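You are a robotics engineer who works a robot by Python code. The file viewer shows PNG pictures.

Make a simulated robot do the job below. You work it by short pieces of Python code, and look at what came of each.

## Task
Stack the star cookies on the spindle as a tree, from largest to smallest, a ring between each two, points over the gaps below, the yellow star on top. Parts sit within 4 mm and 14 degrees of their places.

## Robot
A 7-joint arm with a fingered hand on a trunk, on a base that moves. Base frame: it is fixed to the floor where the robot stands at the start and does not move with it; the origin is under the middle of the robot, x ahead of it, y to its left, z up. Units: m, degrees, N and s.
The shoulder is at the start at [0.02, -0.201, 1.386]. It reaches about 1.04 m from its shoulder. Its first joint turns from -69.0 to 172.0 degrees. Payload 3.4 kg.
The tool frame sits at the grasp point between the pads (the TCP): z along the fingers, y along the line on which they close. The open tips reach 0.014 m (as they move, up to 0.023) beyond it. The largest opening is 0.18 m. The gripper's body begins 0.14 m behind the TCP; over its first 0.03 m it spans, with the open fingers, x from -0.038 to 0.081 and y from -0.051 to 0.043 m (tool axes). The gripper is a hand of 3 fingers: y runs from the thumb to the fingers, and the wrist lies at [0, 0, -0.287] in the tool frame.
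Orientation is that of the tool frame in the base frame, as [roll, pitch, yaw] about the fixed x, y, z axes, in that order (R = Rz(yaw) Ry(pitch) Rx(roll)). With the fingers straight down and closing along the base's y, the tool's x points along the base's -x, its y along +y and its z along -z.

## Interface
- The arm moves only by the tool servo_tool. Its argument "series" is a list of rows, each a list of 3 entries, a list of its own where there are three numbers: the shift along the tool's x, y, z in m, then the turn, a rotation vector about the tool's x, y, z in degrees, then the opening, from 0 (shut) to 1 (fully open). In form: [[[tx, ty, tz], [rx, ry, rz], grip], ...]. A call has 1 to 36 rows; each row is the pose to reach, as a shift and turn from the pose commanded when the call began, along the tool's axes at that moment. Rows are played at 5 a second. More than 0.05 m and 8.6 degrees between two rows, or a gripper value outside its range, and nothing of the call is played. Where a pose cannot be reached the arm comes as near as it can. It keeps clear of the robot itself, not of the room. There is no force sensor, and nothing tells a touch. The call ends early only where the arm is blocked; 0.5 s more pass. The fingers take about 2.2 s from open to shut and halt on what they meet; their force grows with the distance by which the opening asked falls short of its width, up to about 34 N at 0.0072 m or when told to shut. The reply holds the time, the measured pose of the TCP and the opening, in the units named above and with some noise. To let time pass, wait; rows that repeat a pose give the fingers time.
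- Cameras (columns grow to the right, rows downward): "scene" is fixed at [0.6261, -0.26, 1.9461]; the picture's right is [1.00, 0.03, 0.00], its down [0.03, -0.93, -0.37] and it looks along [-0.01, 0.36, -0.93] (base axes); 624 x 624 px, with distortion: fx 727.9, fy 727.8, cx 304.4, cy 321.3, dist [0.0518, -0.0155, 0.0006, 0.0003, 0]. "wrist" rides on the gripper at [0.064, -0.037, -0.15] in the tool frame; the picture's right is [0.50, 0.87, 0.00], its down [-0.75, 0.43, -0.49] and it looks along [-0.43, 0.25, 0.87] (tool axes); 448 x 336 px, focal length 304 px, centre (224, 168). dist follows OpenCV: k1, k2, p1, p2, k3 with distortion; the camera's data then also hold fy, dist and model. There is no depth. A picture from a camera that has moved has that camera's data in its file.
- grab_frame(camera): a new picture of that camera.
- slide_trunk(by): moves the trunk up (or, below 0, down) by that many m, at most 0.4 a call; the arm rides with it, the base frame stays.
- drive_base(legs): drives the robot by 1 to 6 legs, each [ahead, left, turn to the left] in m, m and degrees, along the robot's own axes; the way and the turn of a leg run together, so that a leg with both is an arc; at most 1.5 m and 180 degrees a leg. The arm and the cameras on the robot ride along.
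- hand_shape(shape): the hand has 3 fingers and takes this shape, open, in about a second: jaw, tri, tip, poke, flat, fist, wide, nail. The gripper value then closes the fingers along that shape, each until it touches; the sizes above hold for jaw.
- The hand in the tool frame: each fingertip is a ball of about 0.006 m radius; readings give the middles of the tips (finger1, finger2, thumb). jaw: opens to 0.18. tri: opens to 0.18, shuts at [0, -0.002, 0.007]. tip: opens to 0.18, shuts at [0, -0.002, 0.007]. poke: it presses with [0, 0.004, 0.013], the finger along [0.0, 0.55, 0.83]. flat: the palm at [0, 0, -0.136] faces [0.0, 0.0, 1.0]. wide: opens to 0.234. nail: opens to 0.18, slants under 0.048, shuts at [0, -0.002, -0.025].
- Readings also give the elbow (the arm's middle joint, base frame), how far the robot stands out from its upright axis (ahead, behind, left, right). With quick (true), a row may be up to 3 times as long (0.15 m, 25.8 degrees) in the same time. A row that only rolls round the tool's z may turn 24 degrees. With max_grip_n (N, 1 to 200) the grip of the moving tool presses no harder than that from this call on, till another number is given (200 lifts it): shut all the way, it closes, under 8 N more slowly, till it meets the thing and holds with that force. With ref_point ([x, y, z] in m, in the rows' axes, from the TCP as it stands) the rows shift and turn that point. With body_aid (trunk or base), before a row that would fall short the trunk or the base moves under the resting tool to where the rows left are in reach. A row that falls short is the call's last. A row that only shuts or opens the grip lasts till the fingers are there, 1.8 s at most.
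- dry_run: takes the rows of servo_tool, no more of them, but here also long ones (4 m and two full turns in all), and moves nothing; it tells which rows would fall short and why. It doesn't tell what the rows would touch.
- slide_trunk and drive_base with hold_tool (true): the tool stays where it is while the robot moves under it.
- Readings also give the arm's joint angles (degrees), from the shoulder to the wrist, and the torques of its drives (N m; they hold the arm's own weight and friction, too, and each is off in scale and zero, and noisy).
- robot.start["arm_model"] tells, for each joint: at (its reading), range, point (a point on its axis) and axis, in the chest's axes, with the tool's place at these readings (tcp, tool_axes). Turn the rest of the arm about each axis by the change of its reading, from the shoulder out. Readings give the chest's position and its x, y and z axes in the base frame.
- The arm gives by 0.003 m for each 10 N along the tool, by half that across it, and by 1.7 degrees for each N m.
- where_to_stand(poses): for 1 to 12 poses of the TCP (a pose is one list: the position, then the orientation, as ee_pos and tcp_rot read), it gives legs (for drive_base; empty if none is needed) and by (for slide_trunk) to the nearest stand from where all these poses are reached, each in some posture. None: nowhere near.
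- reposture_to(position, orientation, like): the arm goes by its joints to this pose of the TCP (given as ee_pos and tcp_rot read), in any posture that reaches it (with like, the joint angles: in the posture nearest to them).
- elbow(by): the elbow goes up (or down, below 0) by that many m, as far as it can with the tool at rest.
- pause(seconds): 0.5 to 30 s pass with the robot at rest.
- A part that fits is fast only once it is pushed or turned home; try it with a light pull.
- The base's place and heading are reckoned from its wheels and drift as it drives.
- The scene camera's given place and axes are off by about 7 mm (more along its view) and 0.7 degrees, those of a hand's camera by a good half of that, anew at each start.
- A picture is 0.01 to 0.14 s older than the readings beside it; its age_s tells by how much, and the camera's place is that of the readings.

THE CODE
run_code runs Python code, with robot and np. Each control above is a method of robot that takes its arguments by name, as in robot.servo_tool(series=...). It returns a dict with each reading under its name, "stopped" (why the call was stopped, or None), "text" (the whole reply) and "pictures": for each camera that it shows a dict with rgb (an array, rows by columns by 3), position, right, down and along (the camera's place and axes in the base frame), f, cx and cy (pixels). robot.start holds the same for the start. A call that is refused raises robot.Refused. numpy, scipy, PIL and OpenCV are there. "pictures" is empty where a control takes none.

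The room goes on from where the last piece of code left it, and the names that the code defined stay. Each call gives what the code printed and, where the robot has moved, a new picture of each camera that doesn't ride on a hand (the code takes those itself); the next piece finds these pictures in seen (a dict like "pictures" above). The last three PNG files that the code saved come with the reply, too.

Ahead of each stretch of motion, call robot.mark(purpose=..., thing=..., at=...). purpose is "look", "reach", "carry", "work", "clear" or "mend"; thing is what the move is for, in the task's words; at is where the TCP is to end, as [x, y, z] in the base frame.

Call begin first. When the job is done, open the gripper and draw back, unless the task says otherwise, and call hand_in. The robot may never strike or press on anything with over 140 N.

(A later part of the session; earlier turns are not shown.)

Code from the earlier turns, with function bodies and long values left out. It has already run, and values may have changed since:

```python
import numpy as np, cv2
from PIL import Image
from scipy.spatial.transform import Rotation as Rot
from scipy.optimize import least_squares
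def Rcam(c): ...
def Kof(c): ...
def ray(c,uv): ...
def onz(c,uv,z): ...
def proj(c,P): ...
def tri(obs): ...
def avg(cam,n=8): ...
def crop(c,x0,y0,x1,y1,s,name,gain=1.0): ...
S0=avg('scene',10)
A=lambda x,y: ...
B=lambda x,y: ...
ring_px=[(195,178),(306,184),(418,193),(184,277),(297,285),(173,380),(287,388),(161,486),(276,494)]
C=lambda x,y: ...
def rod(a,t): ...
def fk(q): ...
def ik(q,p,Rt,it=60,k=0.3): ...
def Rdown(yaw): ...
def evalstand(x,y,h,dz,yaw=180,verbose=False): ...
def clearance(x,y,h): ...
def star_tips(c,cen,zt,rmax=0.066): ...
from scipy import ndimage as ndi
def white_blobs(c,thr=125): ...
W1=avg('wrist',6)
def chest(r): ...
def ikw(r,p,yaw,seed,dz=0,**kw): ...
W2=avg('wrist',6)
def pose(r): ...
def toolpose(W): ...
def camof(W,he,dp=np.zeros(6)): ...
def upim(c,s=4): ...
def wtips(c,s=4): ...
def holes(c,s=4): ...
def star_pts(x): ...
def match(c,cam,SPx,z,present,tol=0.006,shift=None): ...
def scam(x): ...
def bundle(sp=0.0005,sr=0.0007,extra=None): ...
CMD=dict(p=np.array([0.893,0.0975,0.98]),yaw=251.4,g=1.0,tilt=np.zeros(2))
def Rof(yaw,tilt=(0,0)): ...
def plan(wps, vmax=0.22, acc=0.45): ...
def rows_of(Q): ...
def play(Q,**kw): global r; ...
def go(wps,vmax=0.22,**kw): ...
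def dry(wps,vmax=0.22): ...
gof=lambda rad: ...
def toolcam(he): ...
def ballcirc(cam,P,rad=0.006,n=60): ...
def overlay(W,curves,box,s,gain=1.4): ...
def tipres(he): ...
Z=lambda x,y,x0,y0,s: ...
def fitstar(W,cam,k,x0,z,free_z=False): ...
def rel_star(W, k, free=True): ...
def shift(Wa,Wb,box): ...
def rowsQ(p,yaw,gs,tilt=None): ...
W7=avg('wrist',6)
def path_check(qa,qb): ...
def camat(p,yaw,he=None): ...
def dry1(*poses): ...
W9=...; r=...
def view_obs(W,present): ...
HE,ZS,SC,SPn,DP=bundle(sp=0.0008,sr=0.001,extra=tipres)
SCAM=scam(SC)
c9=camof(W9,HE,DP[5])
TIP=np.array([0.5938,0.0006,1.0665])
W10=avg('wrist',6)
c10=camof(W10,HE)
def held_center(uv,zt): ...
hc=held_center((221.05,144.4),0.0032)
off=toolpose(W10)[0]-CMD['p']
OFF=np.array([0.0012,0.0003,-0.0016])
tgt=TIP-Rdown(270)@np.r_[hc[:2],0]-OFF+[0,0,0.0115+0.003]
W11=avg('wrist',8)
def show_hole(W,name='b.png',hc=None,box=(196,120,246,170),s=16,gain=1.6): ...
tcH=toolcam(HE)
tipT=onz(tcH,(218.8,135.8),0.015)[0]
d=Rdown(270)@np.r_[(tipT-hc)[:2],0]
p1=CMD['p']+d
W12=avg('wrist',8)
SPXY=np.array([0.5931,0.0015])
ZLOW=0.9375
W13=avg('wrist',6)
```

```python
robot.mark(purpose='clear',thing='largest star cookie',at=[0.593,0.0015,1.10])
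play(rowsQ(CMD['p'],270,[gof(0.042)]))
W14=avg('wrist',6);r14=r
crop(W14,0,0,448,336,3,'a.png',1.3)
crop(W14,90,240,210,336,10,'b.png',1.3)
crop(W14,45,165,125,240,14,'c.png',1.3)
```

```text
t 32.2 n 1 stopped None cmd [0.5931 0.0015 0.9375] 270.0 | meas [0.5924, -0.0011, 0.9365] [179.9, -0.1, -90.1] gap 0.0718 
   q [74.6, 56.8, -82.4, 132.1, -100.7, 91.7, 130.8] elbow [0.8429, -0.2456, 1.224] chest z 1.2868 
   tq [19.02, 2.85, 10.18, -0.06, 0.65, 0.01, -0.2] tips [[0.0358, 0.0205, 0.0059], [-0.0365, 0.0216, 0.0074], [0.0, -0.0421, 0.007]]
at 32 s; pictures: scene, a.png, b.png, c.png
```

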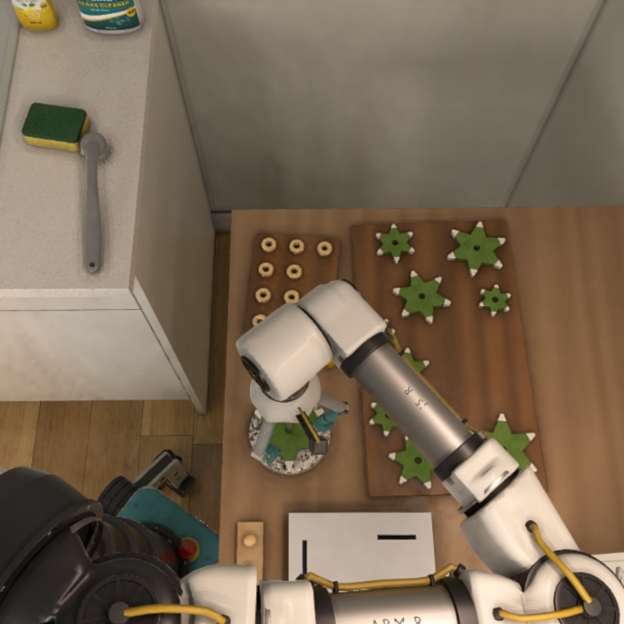

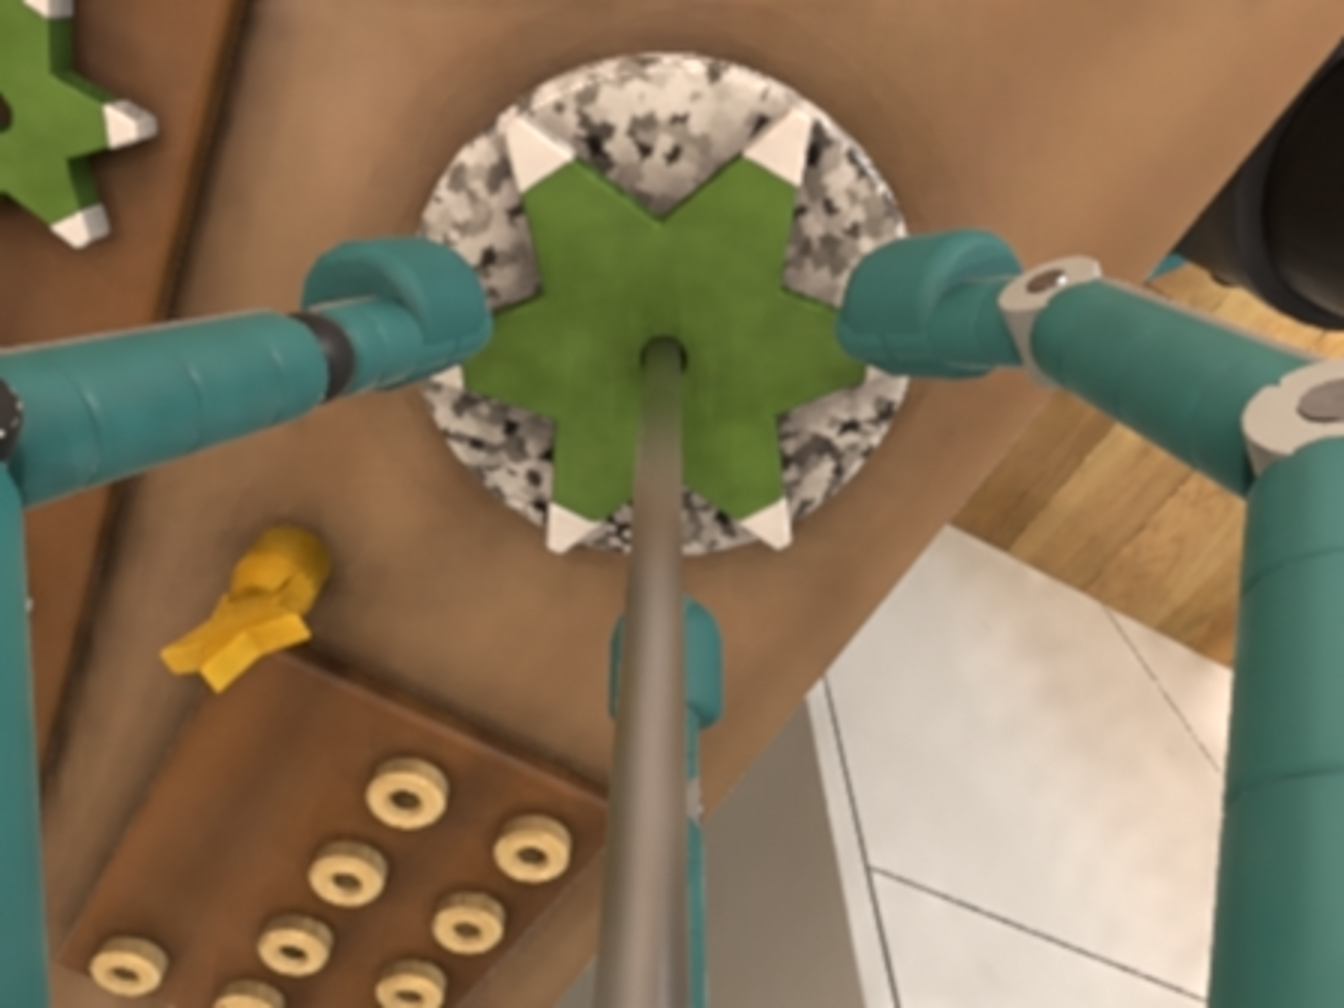

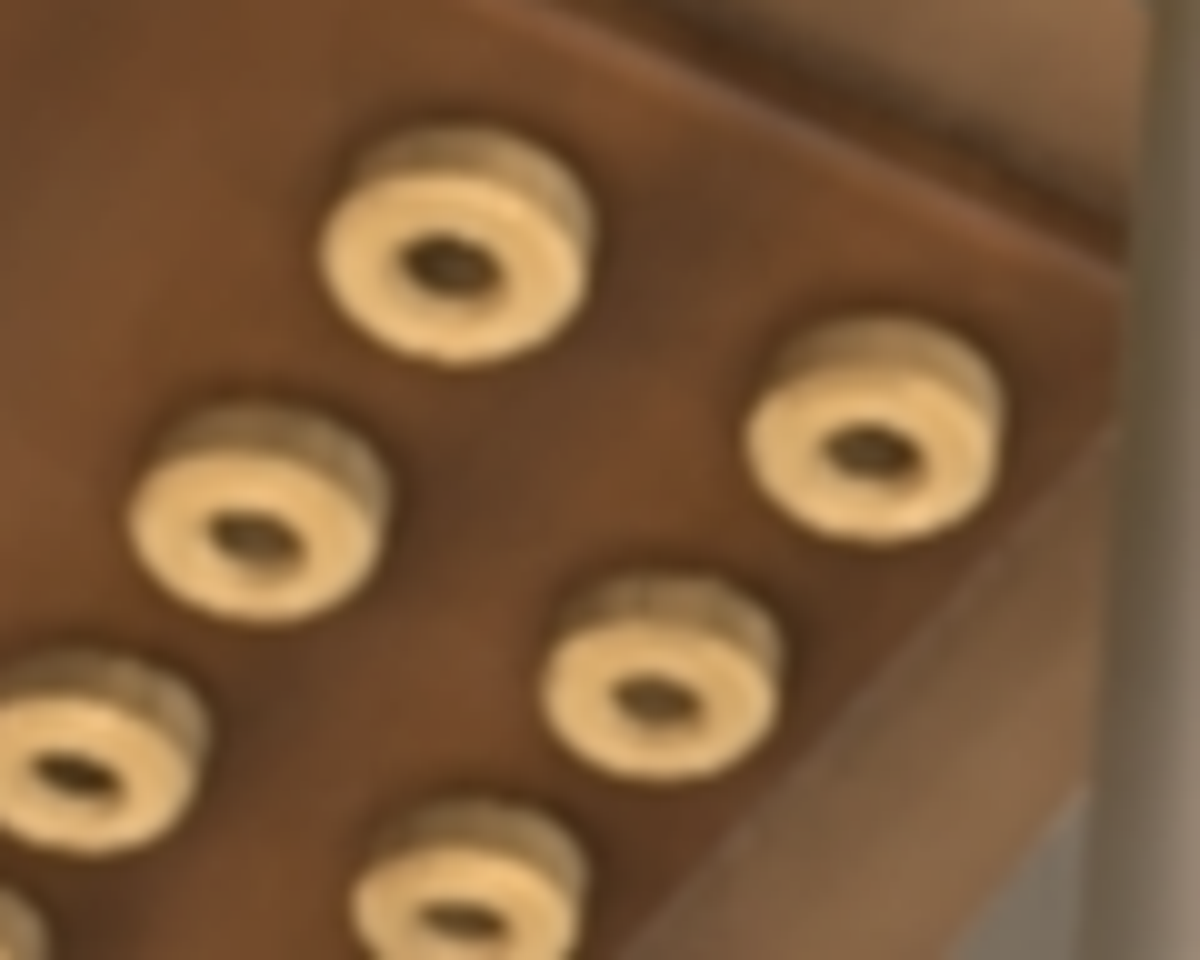

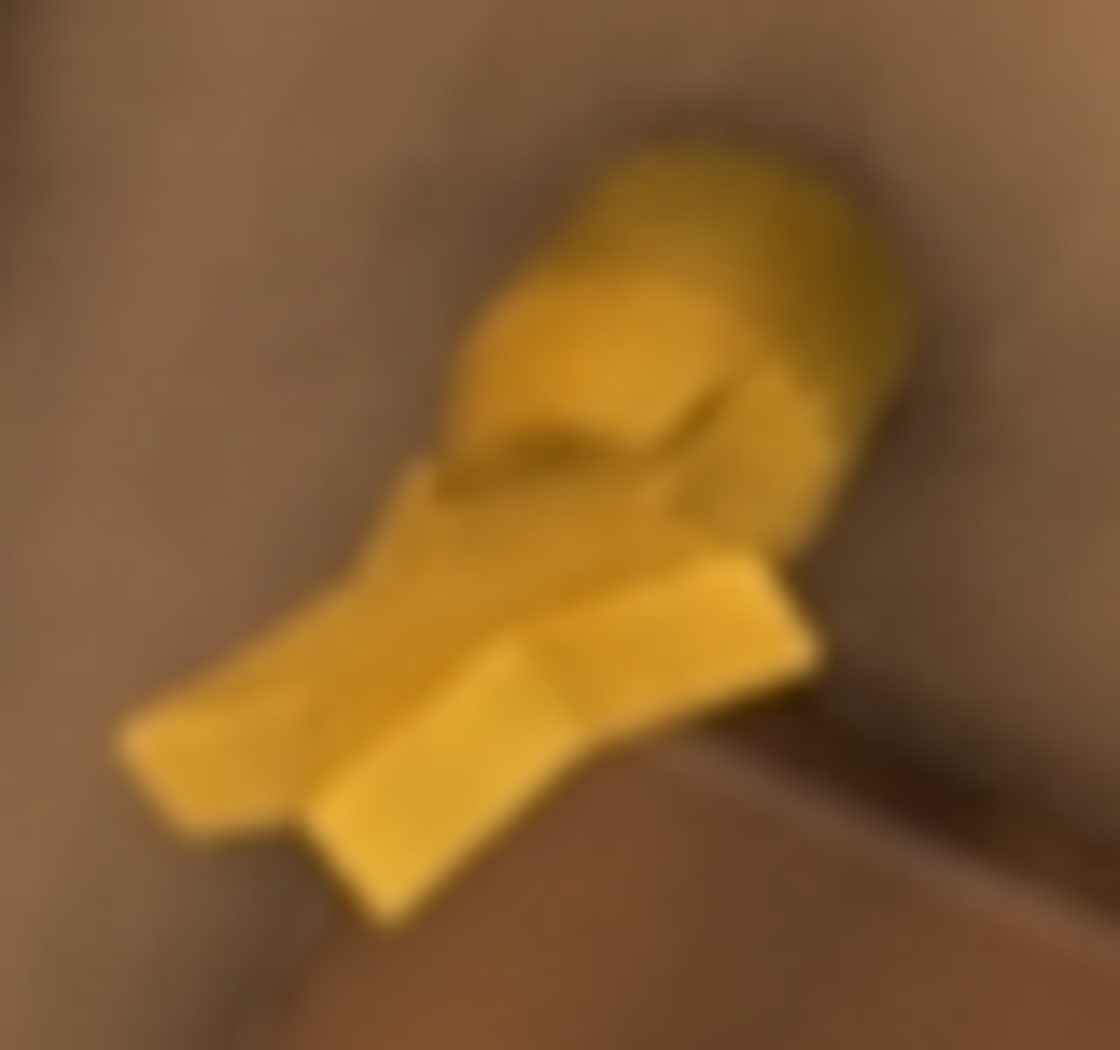

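```python
def ring_fit(W,cam,c0,z,ro=0.0118,fit_r=False,fit_z=False):
    # edge fit of the top face's outer rim
    I=W['rgb'][...,1].astype(float);c=np.array(c0[:2],float);a=np.radians(np.arange(0,360,6));D=np.c_[np.cos(a),np.sin(a)]
    for it in range(4):
        w=0.005 if it<2 else 0.0025
        rr=np.arange(ro-w,ro+w,0.0001)
        P=c+rr[None,:,None]*D[:,None,:];uv=proj(cam,np.c_[P.reshape(-1,2),np.full(P.size//2,z)])
        if uv[:,0].min()<1 or uv[:,1].min()<1 or uv[:,0].max()>I.shape[1]-2 or uv[:,1].max()>I.shape[0]-2: return None
        v=ndi.map_coordinates(I,[uv[:,1],uv[:,0]],order=3).reshape(len(a),-1)
        g=-ndi.gaussian_filter1d(v,4,axis=1,order=1);k=g.argmax(1);E=c+rr[k][:,None]*D
        s=least_squares(lambda x:np.linalg.norm(E-x[:2],axis=1)-(x[2] if fit_r else ro),np.r_[c,ro],loss='cauchy',f_scale=0.0003,x_scale=0.001)
        c=s.x[:2]
    return c,(s.x[2] if fit_r else ro),np.median(np.abs(s.fun))
RG=np.array([onz(SCAM,A(*v),0.882)[0][:2] for v in ring_px])
cams={'S':(S0,SCAM),'1':(W1,camof(W1,HE,DP[0])),'2':(W2,camof(W2,HE,DP[1])),'9':(W9,c9),'10':(W10,c10),'12':(W12,camof(W12,HE)),'14':(W14,camof(W14,HE))}
for i,c0 in enumerate(RG):
    obs=[];info=[]
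    for n,(W,cam) in cams.items():
        f=ring_fit(W,cam,c0,0.882,fit_r=True)
        if f and f[2]<0.00035 and 0.0105<f[1]<0.0135: obs.append((cam,proj(cam,[*f[0],0.882])[0]));info.append((n,round(f[1],4)))
    P,e=tri(obs);print(i,c0,P,info,np.abs(e).max())
c14=cams['14'][1]
for a,b in (((462,172),(478,124)),((880,365),(890,316)),((662,630),(672,576))):
    P=onz(c14,Z(*a,90,240,10),0.882)[0];hh=np.arange(0.005,0.015,0.0001);e=np.linalg.norm(proj(c14,[P-[0,0,h] for h in hh])-Z(*b,90,240,10),axis=1);print('thick',hh[e.argmin()],e.min())
```

```text
0 [0.5536 0.3123] [0.5533 0.3144 0.8791] [('S', np.float64(0.0124)), ('2', np.float64(0.0124)), ('10', np.float64(0.0125)), ('12', np.float64(0.0123))] 0.5
1 [0.5993 0.3098] [0.5992 0.311  0.8795] [('S', np.float64(0.0121)), ('1', np.float64(0.0127)), ('2', np.float64(0.0124)), ('10', np.float64(0.0124)), ('12', np.float64(0.0122))] 0.6
2 [0.6452 0.3059] [0.6453 0.3072 0.8801] [('S', np.float64(0.0122)), ('1', np.float64(0.0126)), ('2', np.float64(0.0123)), ('9', np.float64(0.0125)), ('10', np.float64(0.0123)), ('12', np.float64(0.0124)), ('14', np.float64(0.0123))] 0.8
3 [0.5504 0.2672] [0.5503 0.2684 0.8798] [('S', np.float64(0.0121)), ('1', np.float64(0.0126)), ('9', np.float64(0.0126)), ('10', np.float64(0.0123)), ('12', np.float64(0.0123))] 0.7
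4 [0.5962 0.2639] [0.5962 0.265  0.8802] [('S', np.float64(0.0123)), ('1', np.float64(0.0125)), ('2', np.float64(0.0123)), ('9', np.float64(0.0134)), ('10', np.float64(0.0124)), ('12', np.float64(0.0123)), ('14', np.float64(0.0124))] 0.8
5 [0.5473 0.2215] [0.5471 0.2216 0.881 ] [('S', np.float64(0.0121)), ('1', np.float64(0.0128)), ('9', np.float64(0.0127)), ('12', np.float64(0.0123)), ('14', np.float64(0.0124))] 0.7
6 [0.5929 0.2183] [0.5927 0.2191 0.8801] [('S', np.float64(0.0123)), ('1', np.float64(0.0124)), ('2', np.float64(0.0122)), ('9', np.float64(0.0123)), ('10', np.float64(0.0123)), ('12', np.float64(0.0123)), ('14', np.float64(0.0123))] 0.9
7 [0.544  0.1759] [0.5435 0.1747 0.8809] [('S', np.float64(0.0121)), ('9', np.float64(0.0122)), ('10', np.float64(0.0134)), ('14', np.float64(0.0123))] 2.1
8 [0.5893 0.1727] [0.5895 0.1728 0.8806] [('S', np.float64(0.0123)), ('1', np.float64(0.0124)), ('9', np.float64(0.0121)), ('12', np.float64(0.0121)), ('14', np.float64(0.0122))] 0.9
thick 0.006100000000000003 0.040842970615466725
thick 0.006100000000000003 0.190789262873445
thick 0.006400000000000004 0.19583631843588106
at 32 s; pictures: none, as the robot has not moved
```

```python
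RG=np.array([[0.5533,0.3140],[0.5992,0.3108],[0.6453,0.3071],[0.5503,0.2683],[0.5962,0.2650],[0.5471,0.2220],[0.5927,0.2191],[0.5439,0.1758],[0.5895,0.1728]])
ZR=0.8803
ring_order=[8,7,6,5,4,3,2,1,0]
ZTOP=1.098
def rise(rpre=None):
    w=dict(p=[CMD['p'][0],CMD['p'][1],ZTOP])
    return go([w])
def reach_wps(xy,yaw,rpre,zh=0.908):
    xy=np.array(xy[:2]);d=xy-CMD['p'][:2];L=np.linalg.norm(d);d/=L
    b=CMD['p'][:2]+d*min(0.10,L*0.65)
    y0,g0=CMD['yaw'],CMD['g'];g1=gof(rpre)
    return [dict(p=[*b,ZTOP],yaw=y0+(yaw-y0)*0.35,g=g0+(g1-g0)*0.35,blend=0.05),dict(p=[*xy,zh+0.05],yaw=yaw,g=g1,blend=0.04),dict(p=[*xy,zh])]
rise()
W15=avg('wrist',4)
robot.mark(purpose='reach',thing='ring',at=[*map(float,RG[8]),0.884])
w=reach_wps(RG[8],278,0.023);print(dry(w))
go(w)
W16=avg('wrist',6)
crop(W15,0,0,448,336,2,'a.png',1.3);crop(W16,0,0,448,336,3,'b.png',1.3)
def see_rings(W,ids):
    cam=camof(W,HE);p,R=toolpose(W);out={}
    for i in ids:
        f=ring_fit(W,cam,RG[i],ZR,ro=0.0123,fit_r=True)
        if f: print('ring',i,f[0],'diff',f[0]-RG[i],'r %.4f e %.5f'%(f[1],f[2]));out[i]=f
    print('tool',p,Rot.from_matrix(R).as_euler('xyz',degrees=True));return out
o=see_rings(W16,range(9))
```

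```text
t 34.1 n 7 stopped None cmd [0.5931 0.0015 1.098 ] 270.0 | meas [0.5914, 0.0023, 1.0972] [179.8, 0.0, -90.1] gap 0.0719 
   q [91.5, 53.7, -71.8, 130.0, -77.6, 104.1, 134.0] elbow [0.8494, -0.2202, 1.2954] chest z 1.2815 
   tq [20.45, 0.01, 9.96, -2.62, 0.68, 0.11, -0.15] tips [[0.0358, 0.0205, 0.0059], [-0.0365, 0.0216, 0.0074], [0.0, -0.0421, 0.007]]
every row is in reach
fingertips at the last pose, as now bent (base frame): [[0.574, 0.134, 0.901], [0.564, 0.207, 0.901], [0.631, 0.179, 0.901]]
t 36.6 n 10 stopped None cmd [0.5895 0.1728 0.908 ] 278.0 | meas [0.5901, 0.1744, 0.9098] [179.8, -0.1, -82.0] gap 0.0348 
   q [79.0, 35.2, -87.7, 102.3, -100.6, 87.6, 115.2] elbow [0.808, -0.1055, 1.2191] chest z 1.2877 
   tq [26.42, 1.68, 12.31, 0.04, 0.6, -0.06, -0.15] tips [[0.0204, 0.0115, 0.0067], [-0.0211, 0.0111, 0.008], [0.0007, -0.0221, 0.0075]]
ring 0 [0.5547 0.3122] diff [ 0.0014 -0.0018] r 0.0122 e 0.00011
ring 1 [0.6002 0.309 ] diff [ 0.001  -0.0018] r 0.0121 e 0.00010
ring 2 [0.6456 0.3058] diff [ 0.0003 -0.0013] r 0.0120 e 0.00008
ring 3 [0.5514 0.2669] diff [ 0.0011 -0.0014] r 0.0121 e 0.00010
ring 4 [0.5969 0.2636] diff [ 0.0007 -0.0014] r 0.0121 e 0.00008
ring 5 [0.5482 0.2211] diff [ 0.0011 -0.0009] r 0.0122 e 0.00084
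ring 6 [0.5936 0.2182] diff [ 0.0009 -0.0009] r 0.0121 e 0.00010
ring 7 [0.5448 0.1758] diff [ 0.0009 -0.    ] r 0.0120 e 0.00013
ring 8 [0.5904 0.1725] diff [ 0.0009 -0.0003] r 0.0121 e 0.00015
tool [0.5912 0.1737 0.9093] [179.8284  -0.1851 -82.0357]
at 37 s; pictures: scene, a.png, b.png
```

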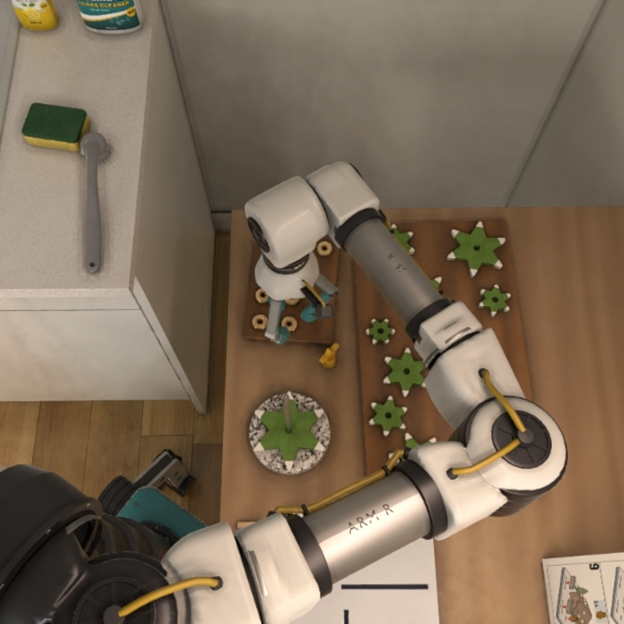

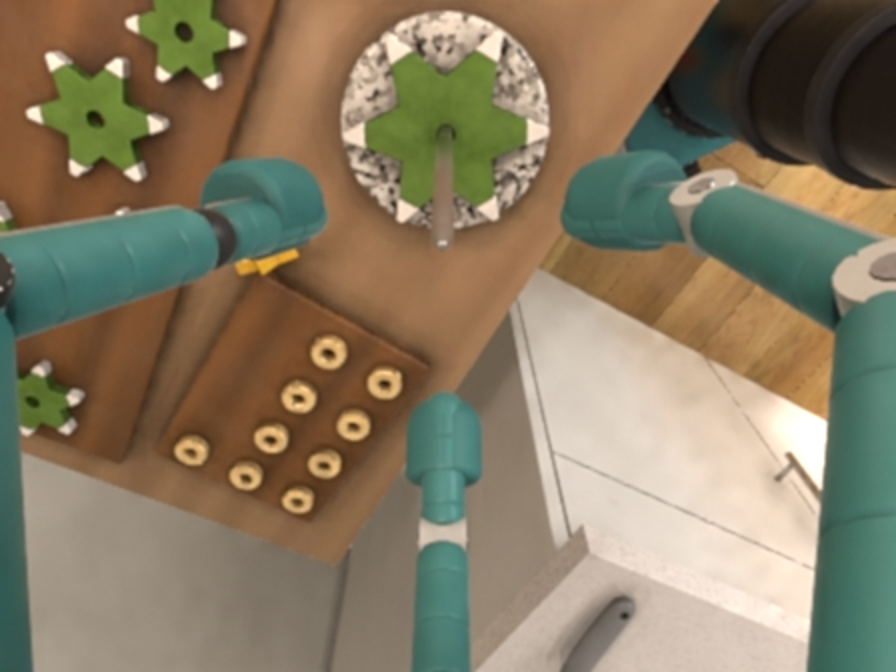

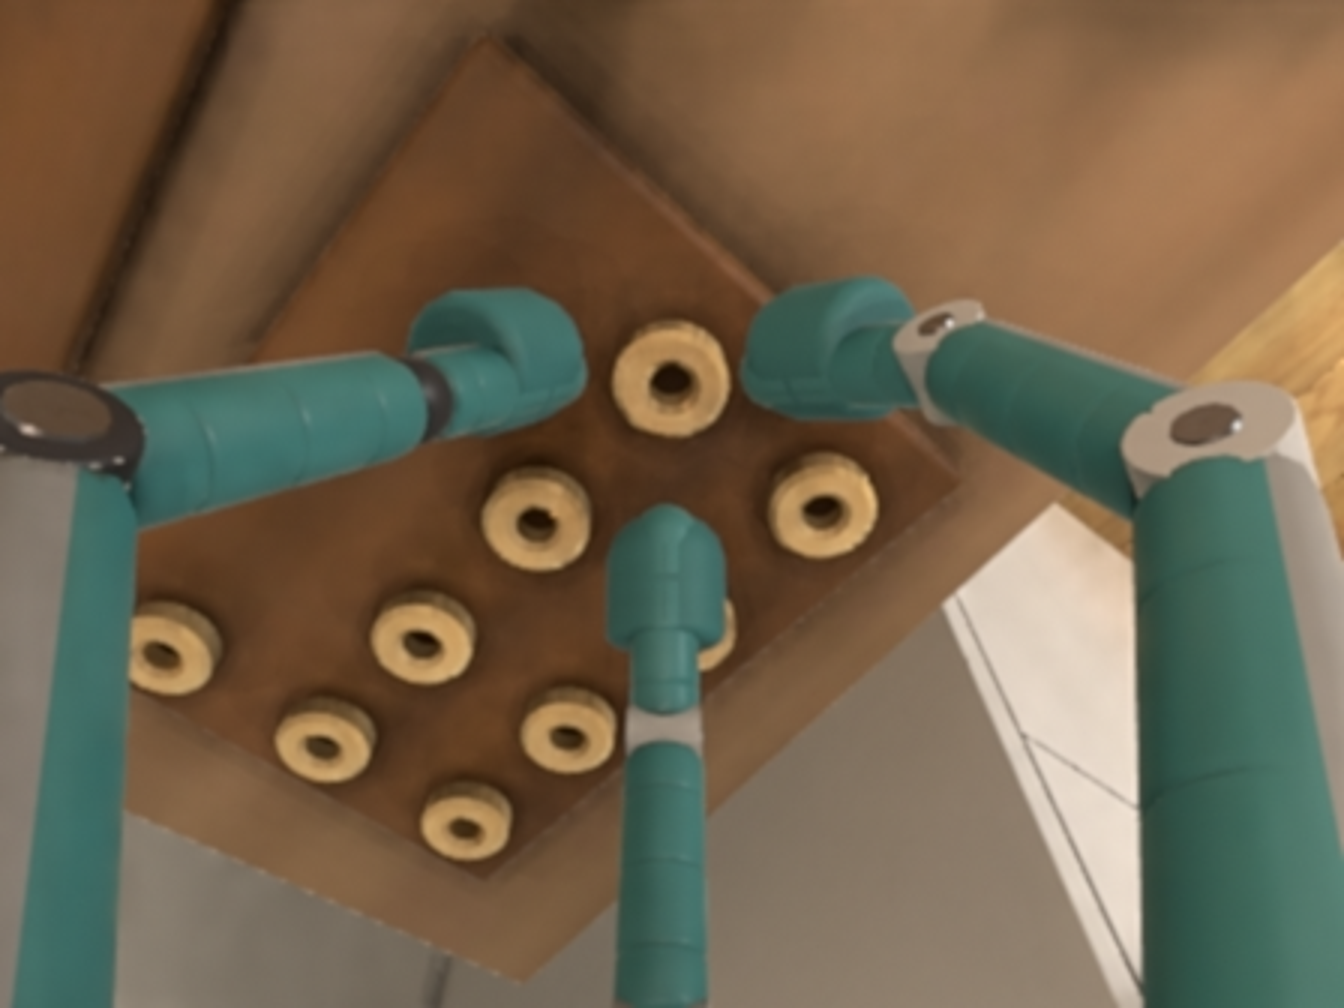

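```python
HC=np.array([0.0005,-0.0003])   # where the closing fingers centre a part, tool frame
def corr_xy(W,xy):
    p,R=toolpose(W);return np.array(xy[:2])-(p+R@np.r_[HC,p[2]-0.881])[:2]
d=corr_xy(W16,o[8][0]);print(d)
p1=CMD['p'][:2]+d
go([dict(p=[*p1,0.896],blend=0.004,v=0.08),dict(p=[*p1,0.8825],v=0.03)])
W17=avg('wrist',6)
o2=see_rings(W17,range(9))
crop(W17,0,0,448,336,3,'a.png',1.3);crop(W16,80,190,210,295,10,'b.png',1.3)
```

```text
[-0.0011 -0.0006]
t 37.7 n 4 stopped None cmd [0.5884 0.1722 0.8825] 278.0 | meas [0.5874, 0.1737, 0.8841] [179.8, 0.0, -82.1] gap 0.0348 
   q [78.1, 34.7, -89.9, 101.4, -101.9, 85.1, 115.5] elbow [0.8054, -0.1053, 1.2126] chest z 1.2854 
   tq [25.45, 0.92, 11.36, -0.19, 0.41, -0.14, -0.24] tips [[0.0204, 0.0115, 0.0067], [-0.0211, 0.0111, 0.008], [0.0007, -0.0221, 0.0075]]
ring 0 [0.5535 0.3125] diff [ 0.0002 -0.0015] r 0.0122 e 0.00017
ring 1 [0.5991 0.3092] diff [-0.0001 -0.0016] r 0.0121 e 0.00007
ring 2 [0.645  0.3059] diff [-0.0003 -0.0012] r 0.0124 e 0.00049
ring 3 [0.5502 0.267 ] diff [-0.0001 -0.0013] r 0.0122 e 0.00013
ring 4 [0.5958 0.2637] diff [-0.0004 -0.0013] r 0.0121 e 0.00005
ring 5 [0.547  0.2219] diff [-0.0001 -0.0001] r 0.0124 e 0.00051
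ring 6 [0.5926 0.2183] diff [-0.0001 -0.0008] r 0.0120 e 0.00008
ring 7 [0.5436 0.176 ] diff [-0.0003  0.0002] r 0.0120 e 0.00007
ring 8 [0.5892 0.1726] diff [-0.0003 -0.0002] r 0.0120 e 0.00011
tool [0.5875 0.1737 0.8842] [179.8041  -0.1225 -82.092 ]
at 38 s; pictures: scene, a.png, b.png
```

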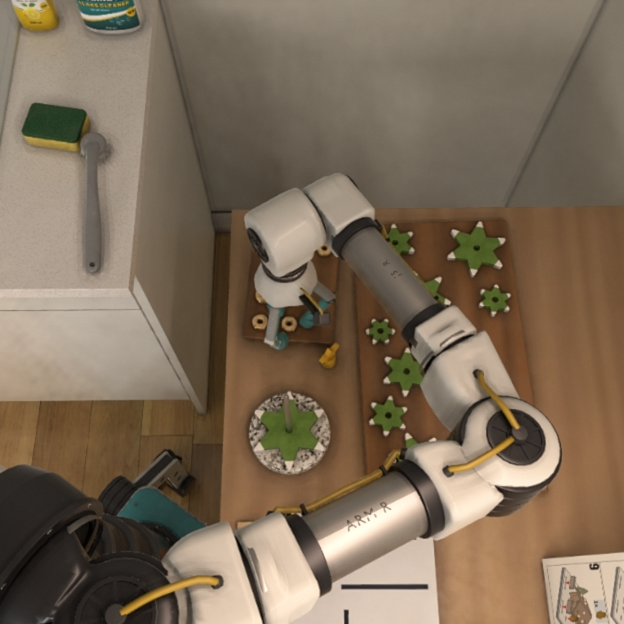

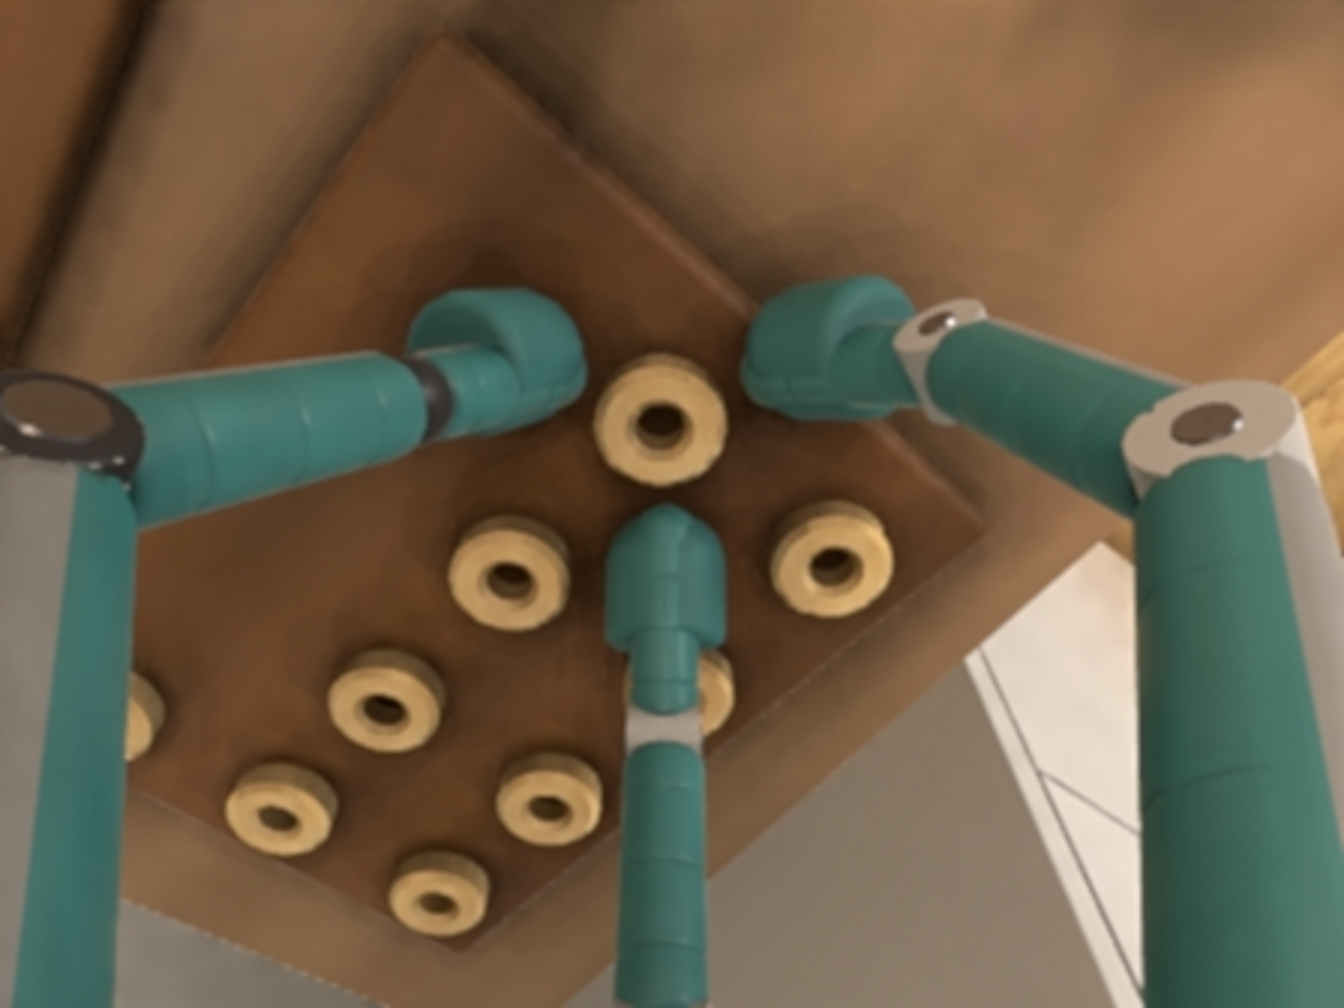

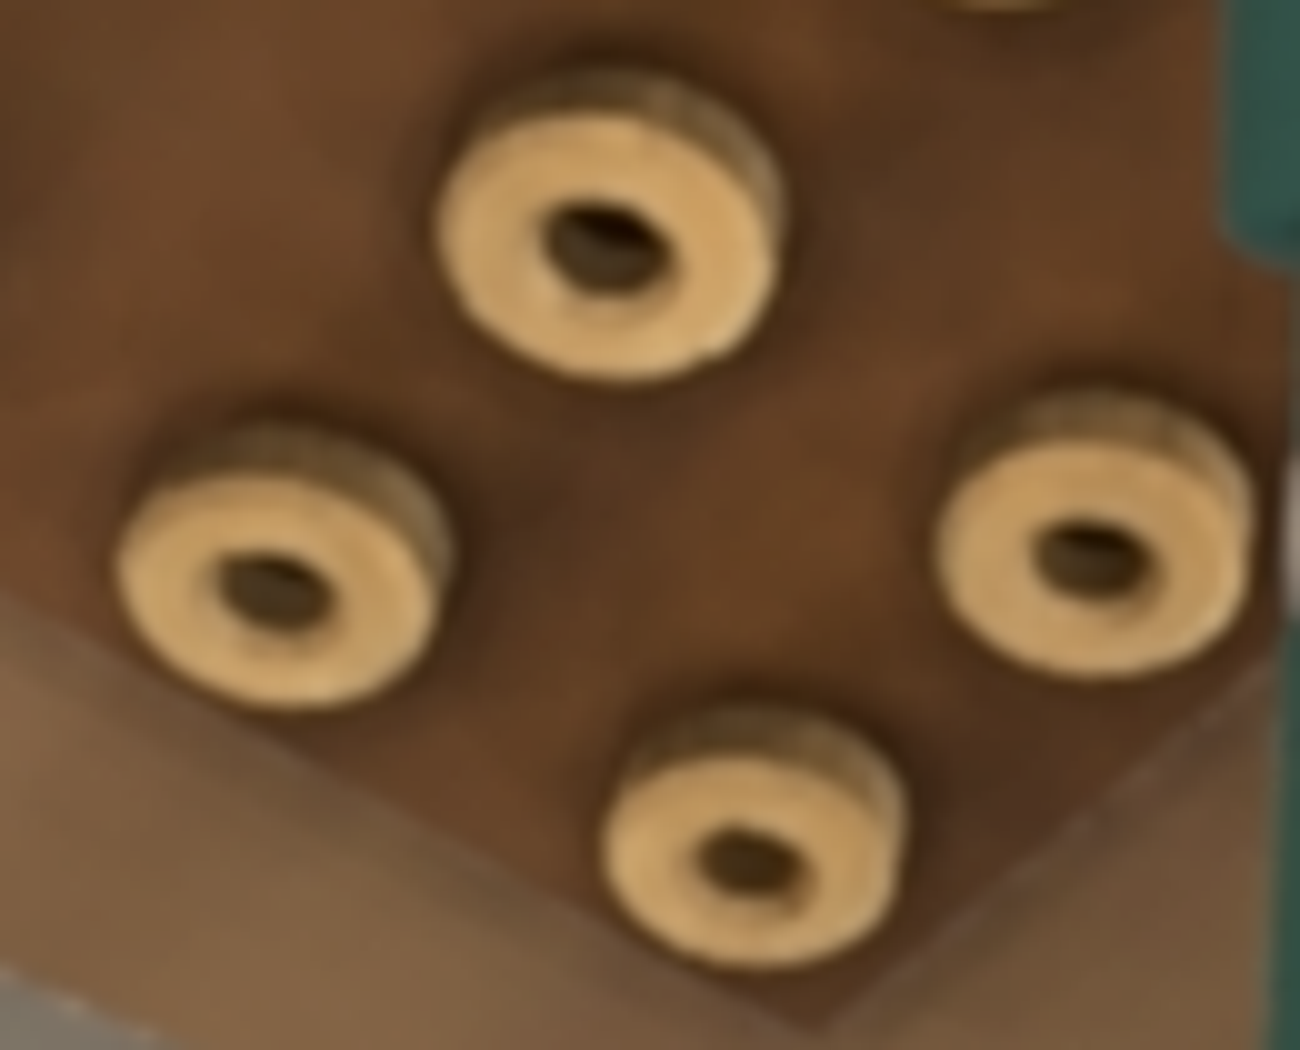

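```python
play(rowsQ(CMD['p'],278,[gof(0.020),0.0]),max_grip_n=8)
W18=avg('wrist',6)
crop(W18,0,0,448,336,3,'a.png',1.3);crop(W18,180,105,264,189,12,'b.png',1.3)
```

```text
t 39.2 n 2 stopped None cmd [0.5884 0.1722 0.8825] 278.0 | meas [0.5875, 0.174, 0.8827] [179.8, 0.0, -82.1] gap 0.0277 
   q [78.0, 34.7, -90.0, 101.4, -102.0, 84.9, 115.4] elbow [0.8054, -0.1053, 1.2126] chest z 1.2854 
   tq [25.54, 1.67, 11.72, 0.45, 0.57, 0.05, -0.21] tips [[0.014, 0.0069, 0.0053], [-0.0128, 0.008, 0.0054], [-0.0001, -0.0184, 0.0059]]
at 39 s; pictures: scene, a.png, b.png
```

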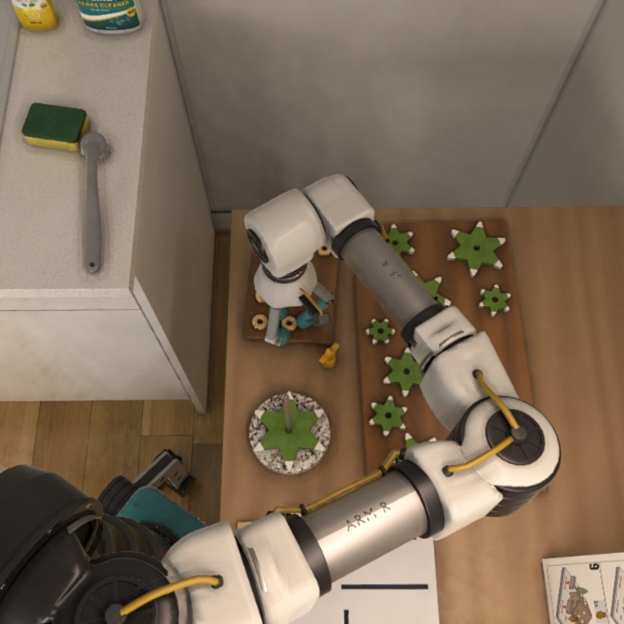

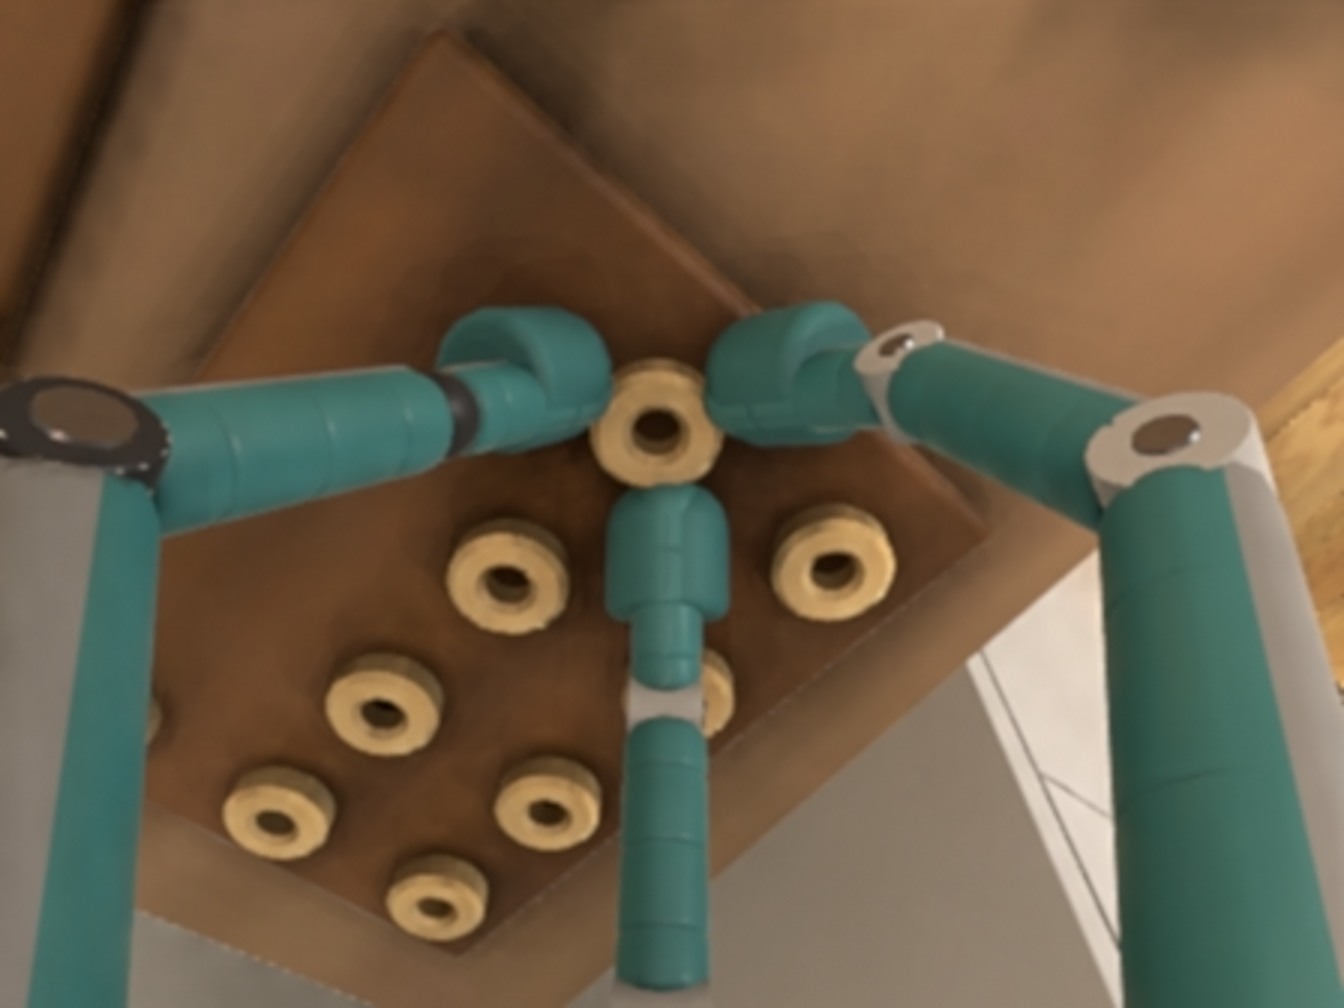

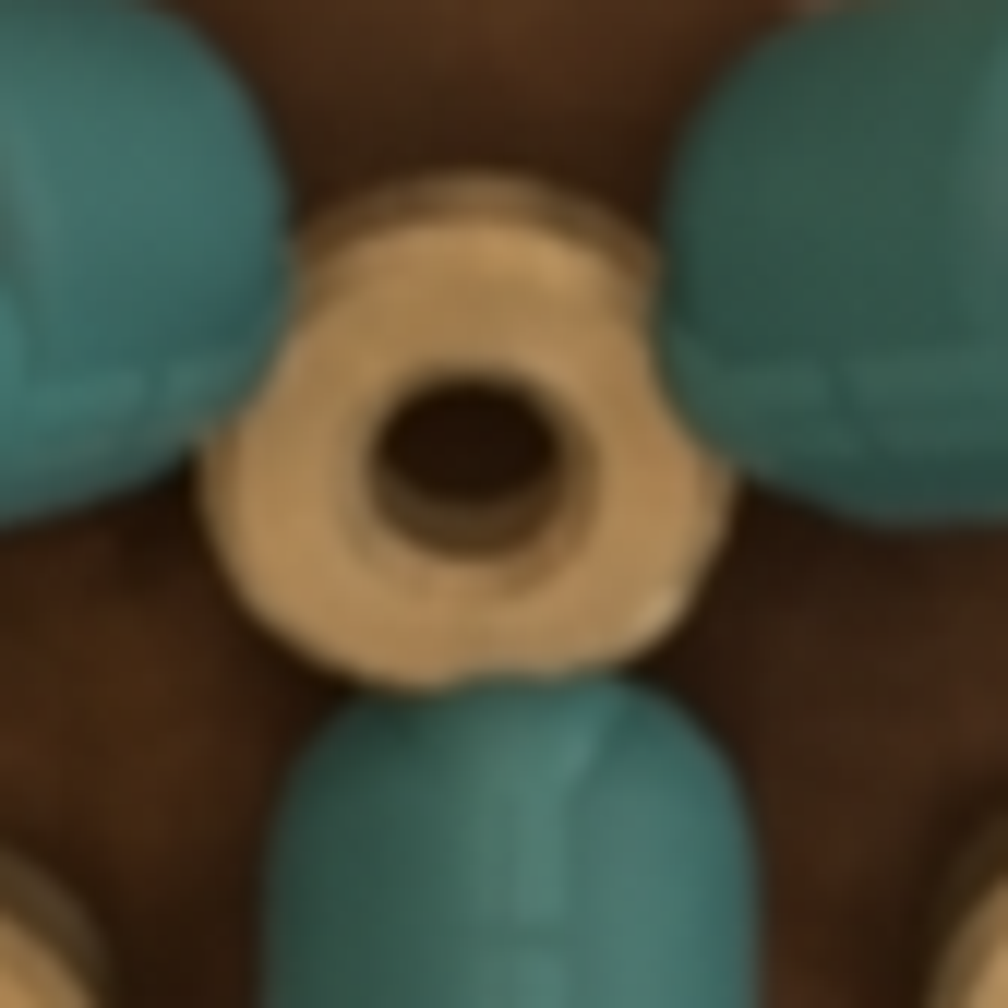

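```python
def hole_fit(W,zt,c0=(0.0005,-0.0005),rh=0.0048,cam=None):
    cam=cam or toolcam(HE);I=W['rgb'][...,1].astype(float);c=np.array(c0,float);a=np.radians(np.arange(0,360,6));D=np.c_[np.cos(a),np.sin(a)]
    for it in range(5):
        w=0.0035 if it<2 else 0.0012
        rr=np.arange(rh-w,rh+w,0.00005);P=c+rr[None,:,None]*D[:,None,:];uv=proj(cam,np.c_[P.reshape(-1,2),np.full(P.size//2,zt)])
        v=ndi.map_coordinates(I,[uv[:,1],uv[:,0]],order=3).reshape(len(a),-1)
        g=ndi.gaussian_filter1d(v,5,axis=1,order=1);k=g.argmax(1);E=c+rr[k][:,None]*D
        s=least_squares(lambda x:np.linalg.norm(E-x[:2],axis=1)-x[2],np.r_[c,rh],loss='cauchy',f_scale=0.0002,x_scale=0.001);c=s.x[:2]
    return c,s.x[2],np.median(np.abs(s.fun))
print('star',hole_fit(W7,0.0032,rh=0.0053),'ring',hole_fit(W18,0.0036),ring_fit(W18,toolcam(HE),(0.0005,-0.001),0.003,ro=0.012,fit_r=True))
HC_F=hole_fit(W7,0.0032,rh=0.0053)[0]
AX0=SPXY+(Rdown(270)@np.r_[HC_F,0])[:2]     # spindle axis in commanded coordinates
print('axis cmd',AX0)
ZTIP=1.0665
def carry_wps(xy,yaw,zend,v_end=0.04):
    xy=np.array(xy);p0=CMD['p'].copy();d=p0[:2]-xy;L=np.linalg.norm(d);d/=L;y0=CMD['yaw']
    b=xy+d*min(CLR,L*0.8)
    return [dict(p=p0+[0,0,0.012],v=0.06,blend=0.004),dict(p=p0+[0,0,0.06],blend=0.03),dict(p=[*b,ZTOP+0.004],yaw=y0+(yaw-y0)*0.8,blend=0.035),dict(p=[*xy,ZTOP+0.004],yaw=yaw,blend=0.008),dict(p=[*xy,zend+0.008],v=0.07,blend=0.002),dict(p=[*xy,zend],v=v_end)]
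CLR=0.095
hcR=hole_fit(W18,0.0036)[0]
xy=AX0-(Rdown(270)@np.r_[hcR,0])[:2]
robot.mark(purpose='carry',thing='ring',at=[*map(float,xy),ZLOW])
w=carry_wps(xy,270,ZTIP+0.0105+0.002);print(plan(w)[:,:4]);print(dry(w))
```

```text
star (array([ 0.0004, -0.0004]), np.float64(0.005074117916482076), np.float64(7.240219675861857e-05)) ring (array([ 0.0001, -0.0017]), np.float64(0.004578468389915328), np.float64(7.199614372156151e-05)) (array([ 0.0004, -0.0019]), np.float64(0.01199059912373675), np.float64(0.00030087129363587286))
axis cmd [0.5935 0.0011]
[[  0.5884   0.1722   0.8898 278.    ]
 [  0.5884   0.1722   0.907  278.    ]
 [  0.5885   0.1698   0.9399 277.7962]
 [  0.5888   0.1551   0.9783 276.5622]
 [  0.5891   0.1374   1.0156 275.067 ]
 [  0.5895   0.1196   1.0529 273.5717]
 [  0.5899   0.0987   1.0882 272.0867]
 [  0.5906   0.061    1.102  271.007 ]
 [  0.5914   0.0226   1.102  270.3615]
 [  0.5918   0.0014   1.0969 270.004 ]
 [  0.5918   0.0012   1.0847 270.    ]
 [  0.5918   0.0012   1.079  270.    ]]
every row is in reach
fingertips at the last pose, as now bent (base frame): [[0.585, -0.012, 1.074], [0.584, 0.014, 1.073], [0.61, 0.001, 1.073]]
at 39 s; pictures: scene
```

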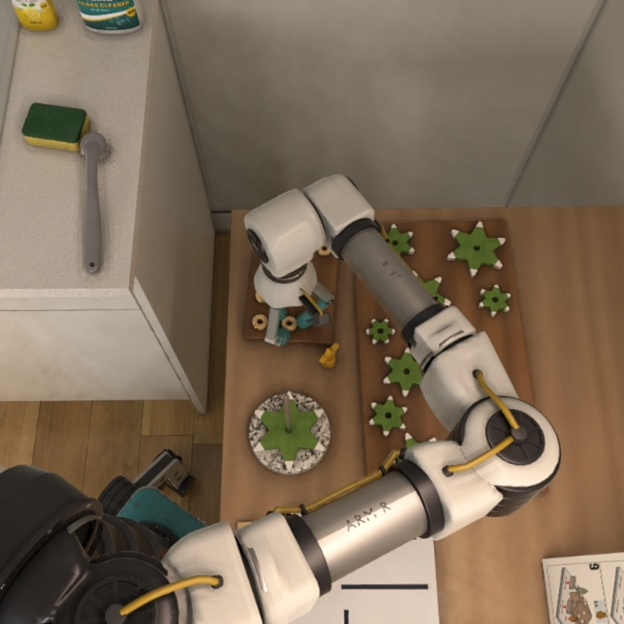

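```python
go(w)
W19=avg('wrist',8)
crop(W19,0,0,448,336,3,'a.png',1.3);show_hole(W19,box=(190,105,250,170),s=14,gain=1.4)
print(hole_fit(W19,0.0036))
```

```text
t 42.1 n 12 stopped None cmd [0.5918 0.0012 1.079 ] 270.0 | meas [0.5912, 0.0004, 1.0797] [180.0, -0.2, -90.0] gap 0.0274 
   q [92.0, 55.1, -76.4, 131.0, -79.9, 100.8, 133.1] elbow [0.8478, -0.2289, 1.2964] chest z 1.2852 
   tq [18.81, 0.77, 9.48, -1.88, 0.56, -0.04, -0.24] tips [[0.014, 0.0069, 0.0053], [-0.0136, 0.0075, 0.0072], [-0.0001, -0.0184, 0.0059]]
tool [0.5923 0.0009 1.0771] [179.8425  -0.2731 -90.0211] tip px pred [[219.0285 138.4613]]
(array([ 0.0004, -0.0021]), np.float64(0.004986453446429013), np.float64(0.0001239593972313523))
at 42 s; pictures: scene, a.png, b.png
```

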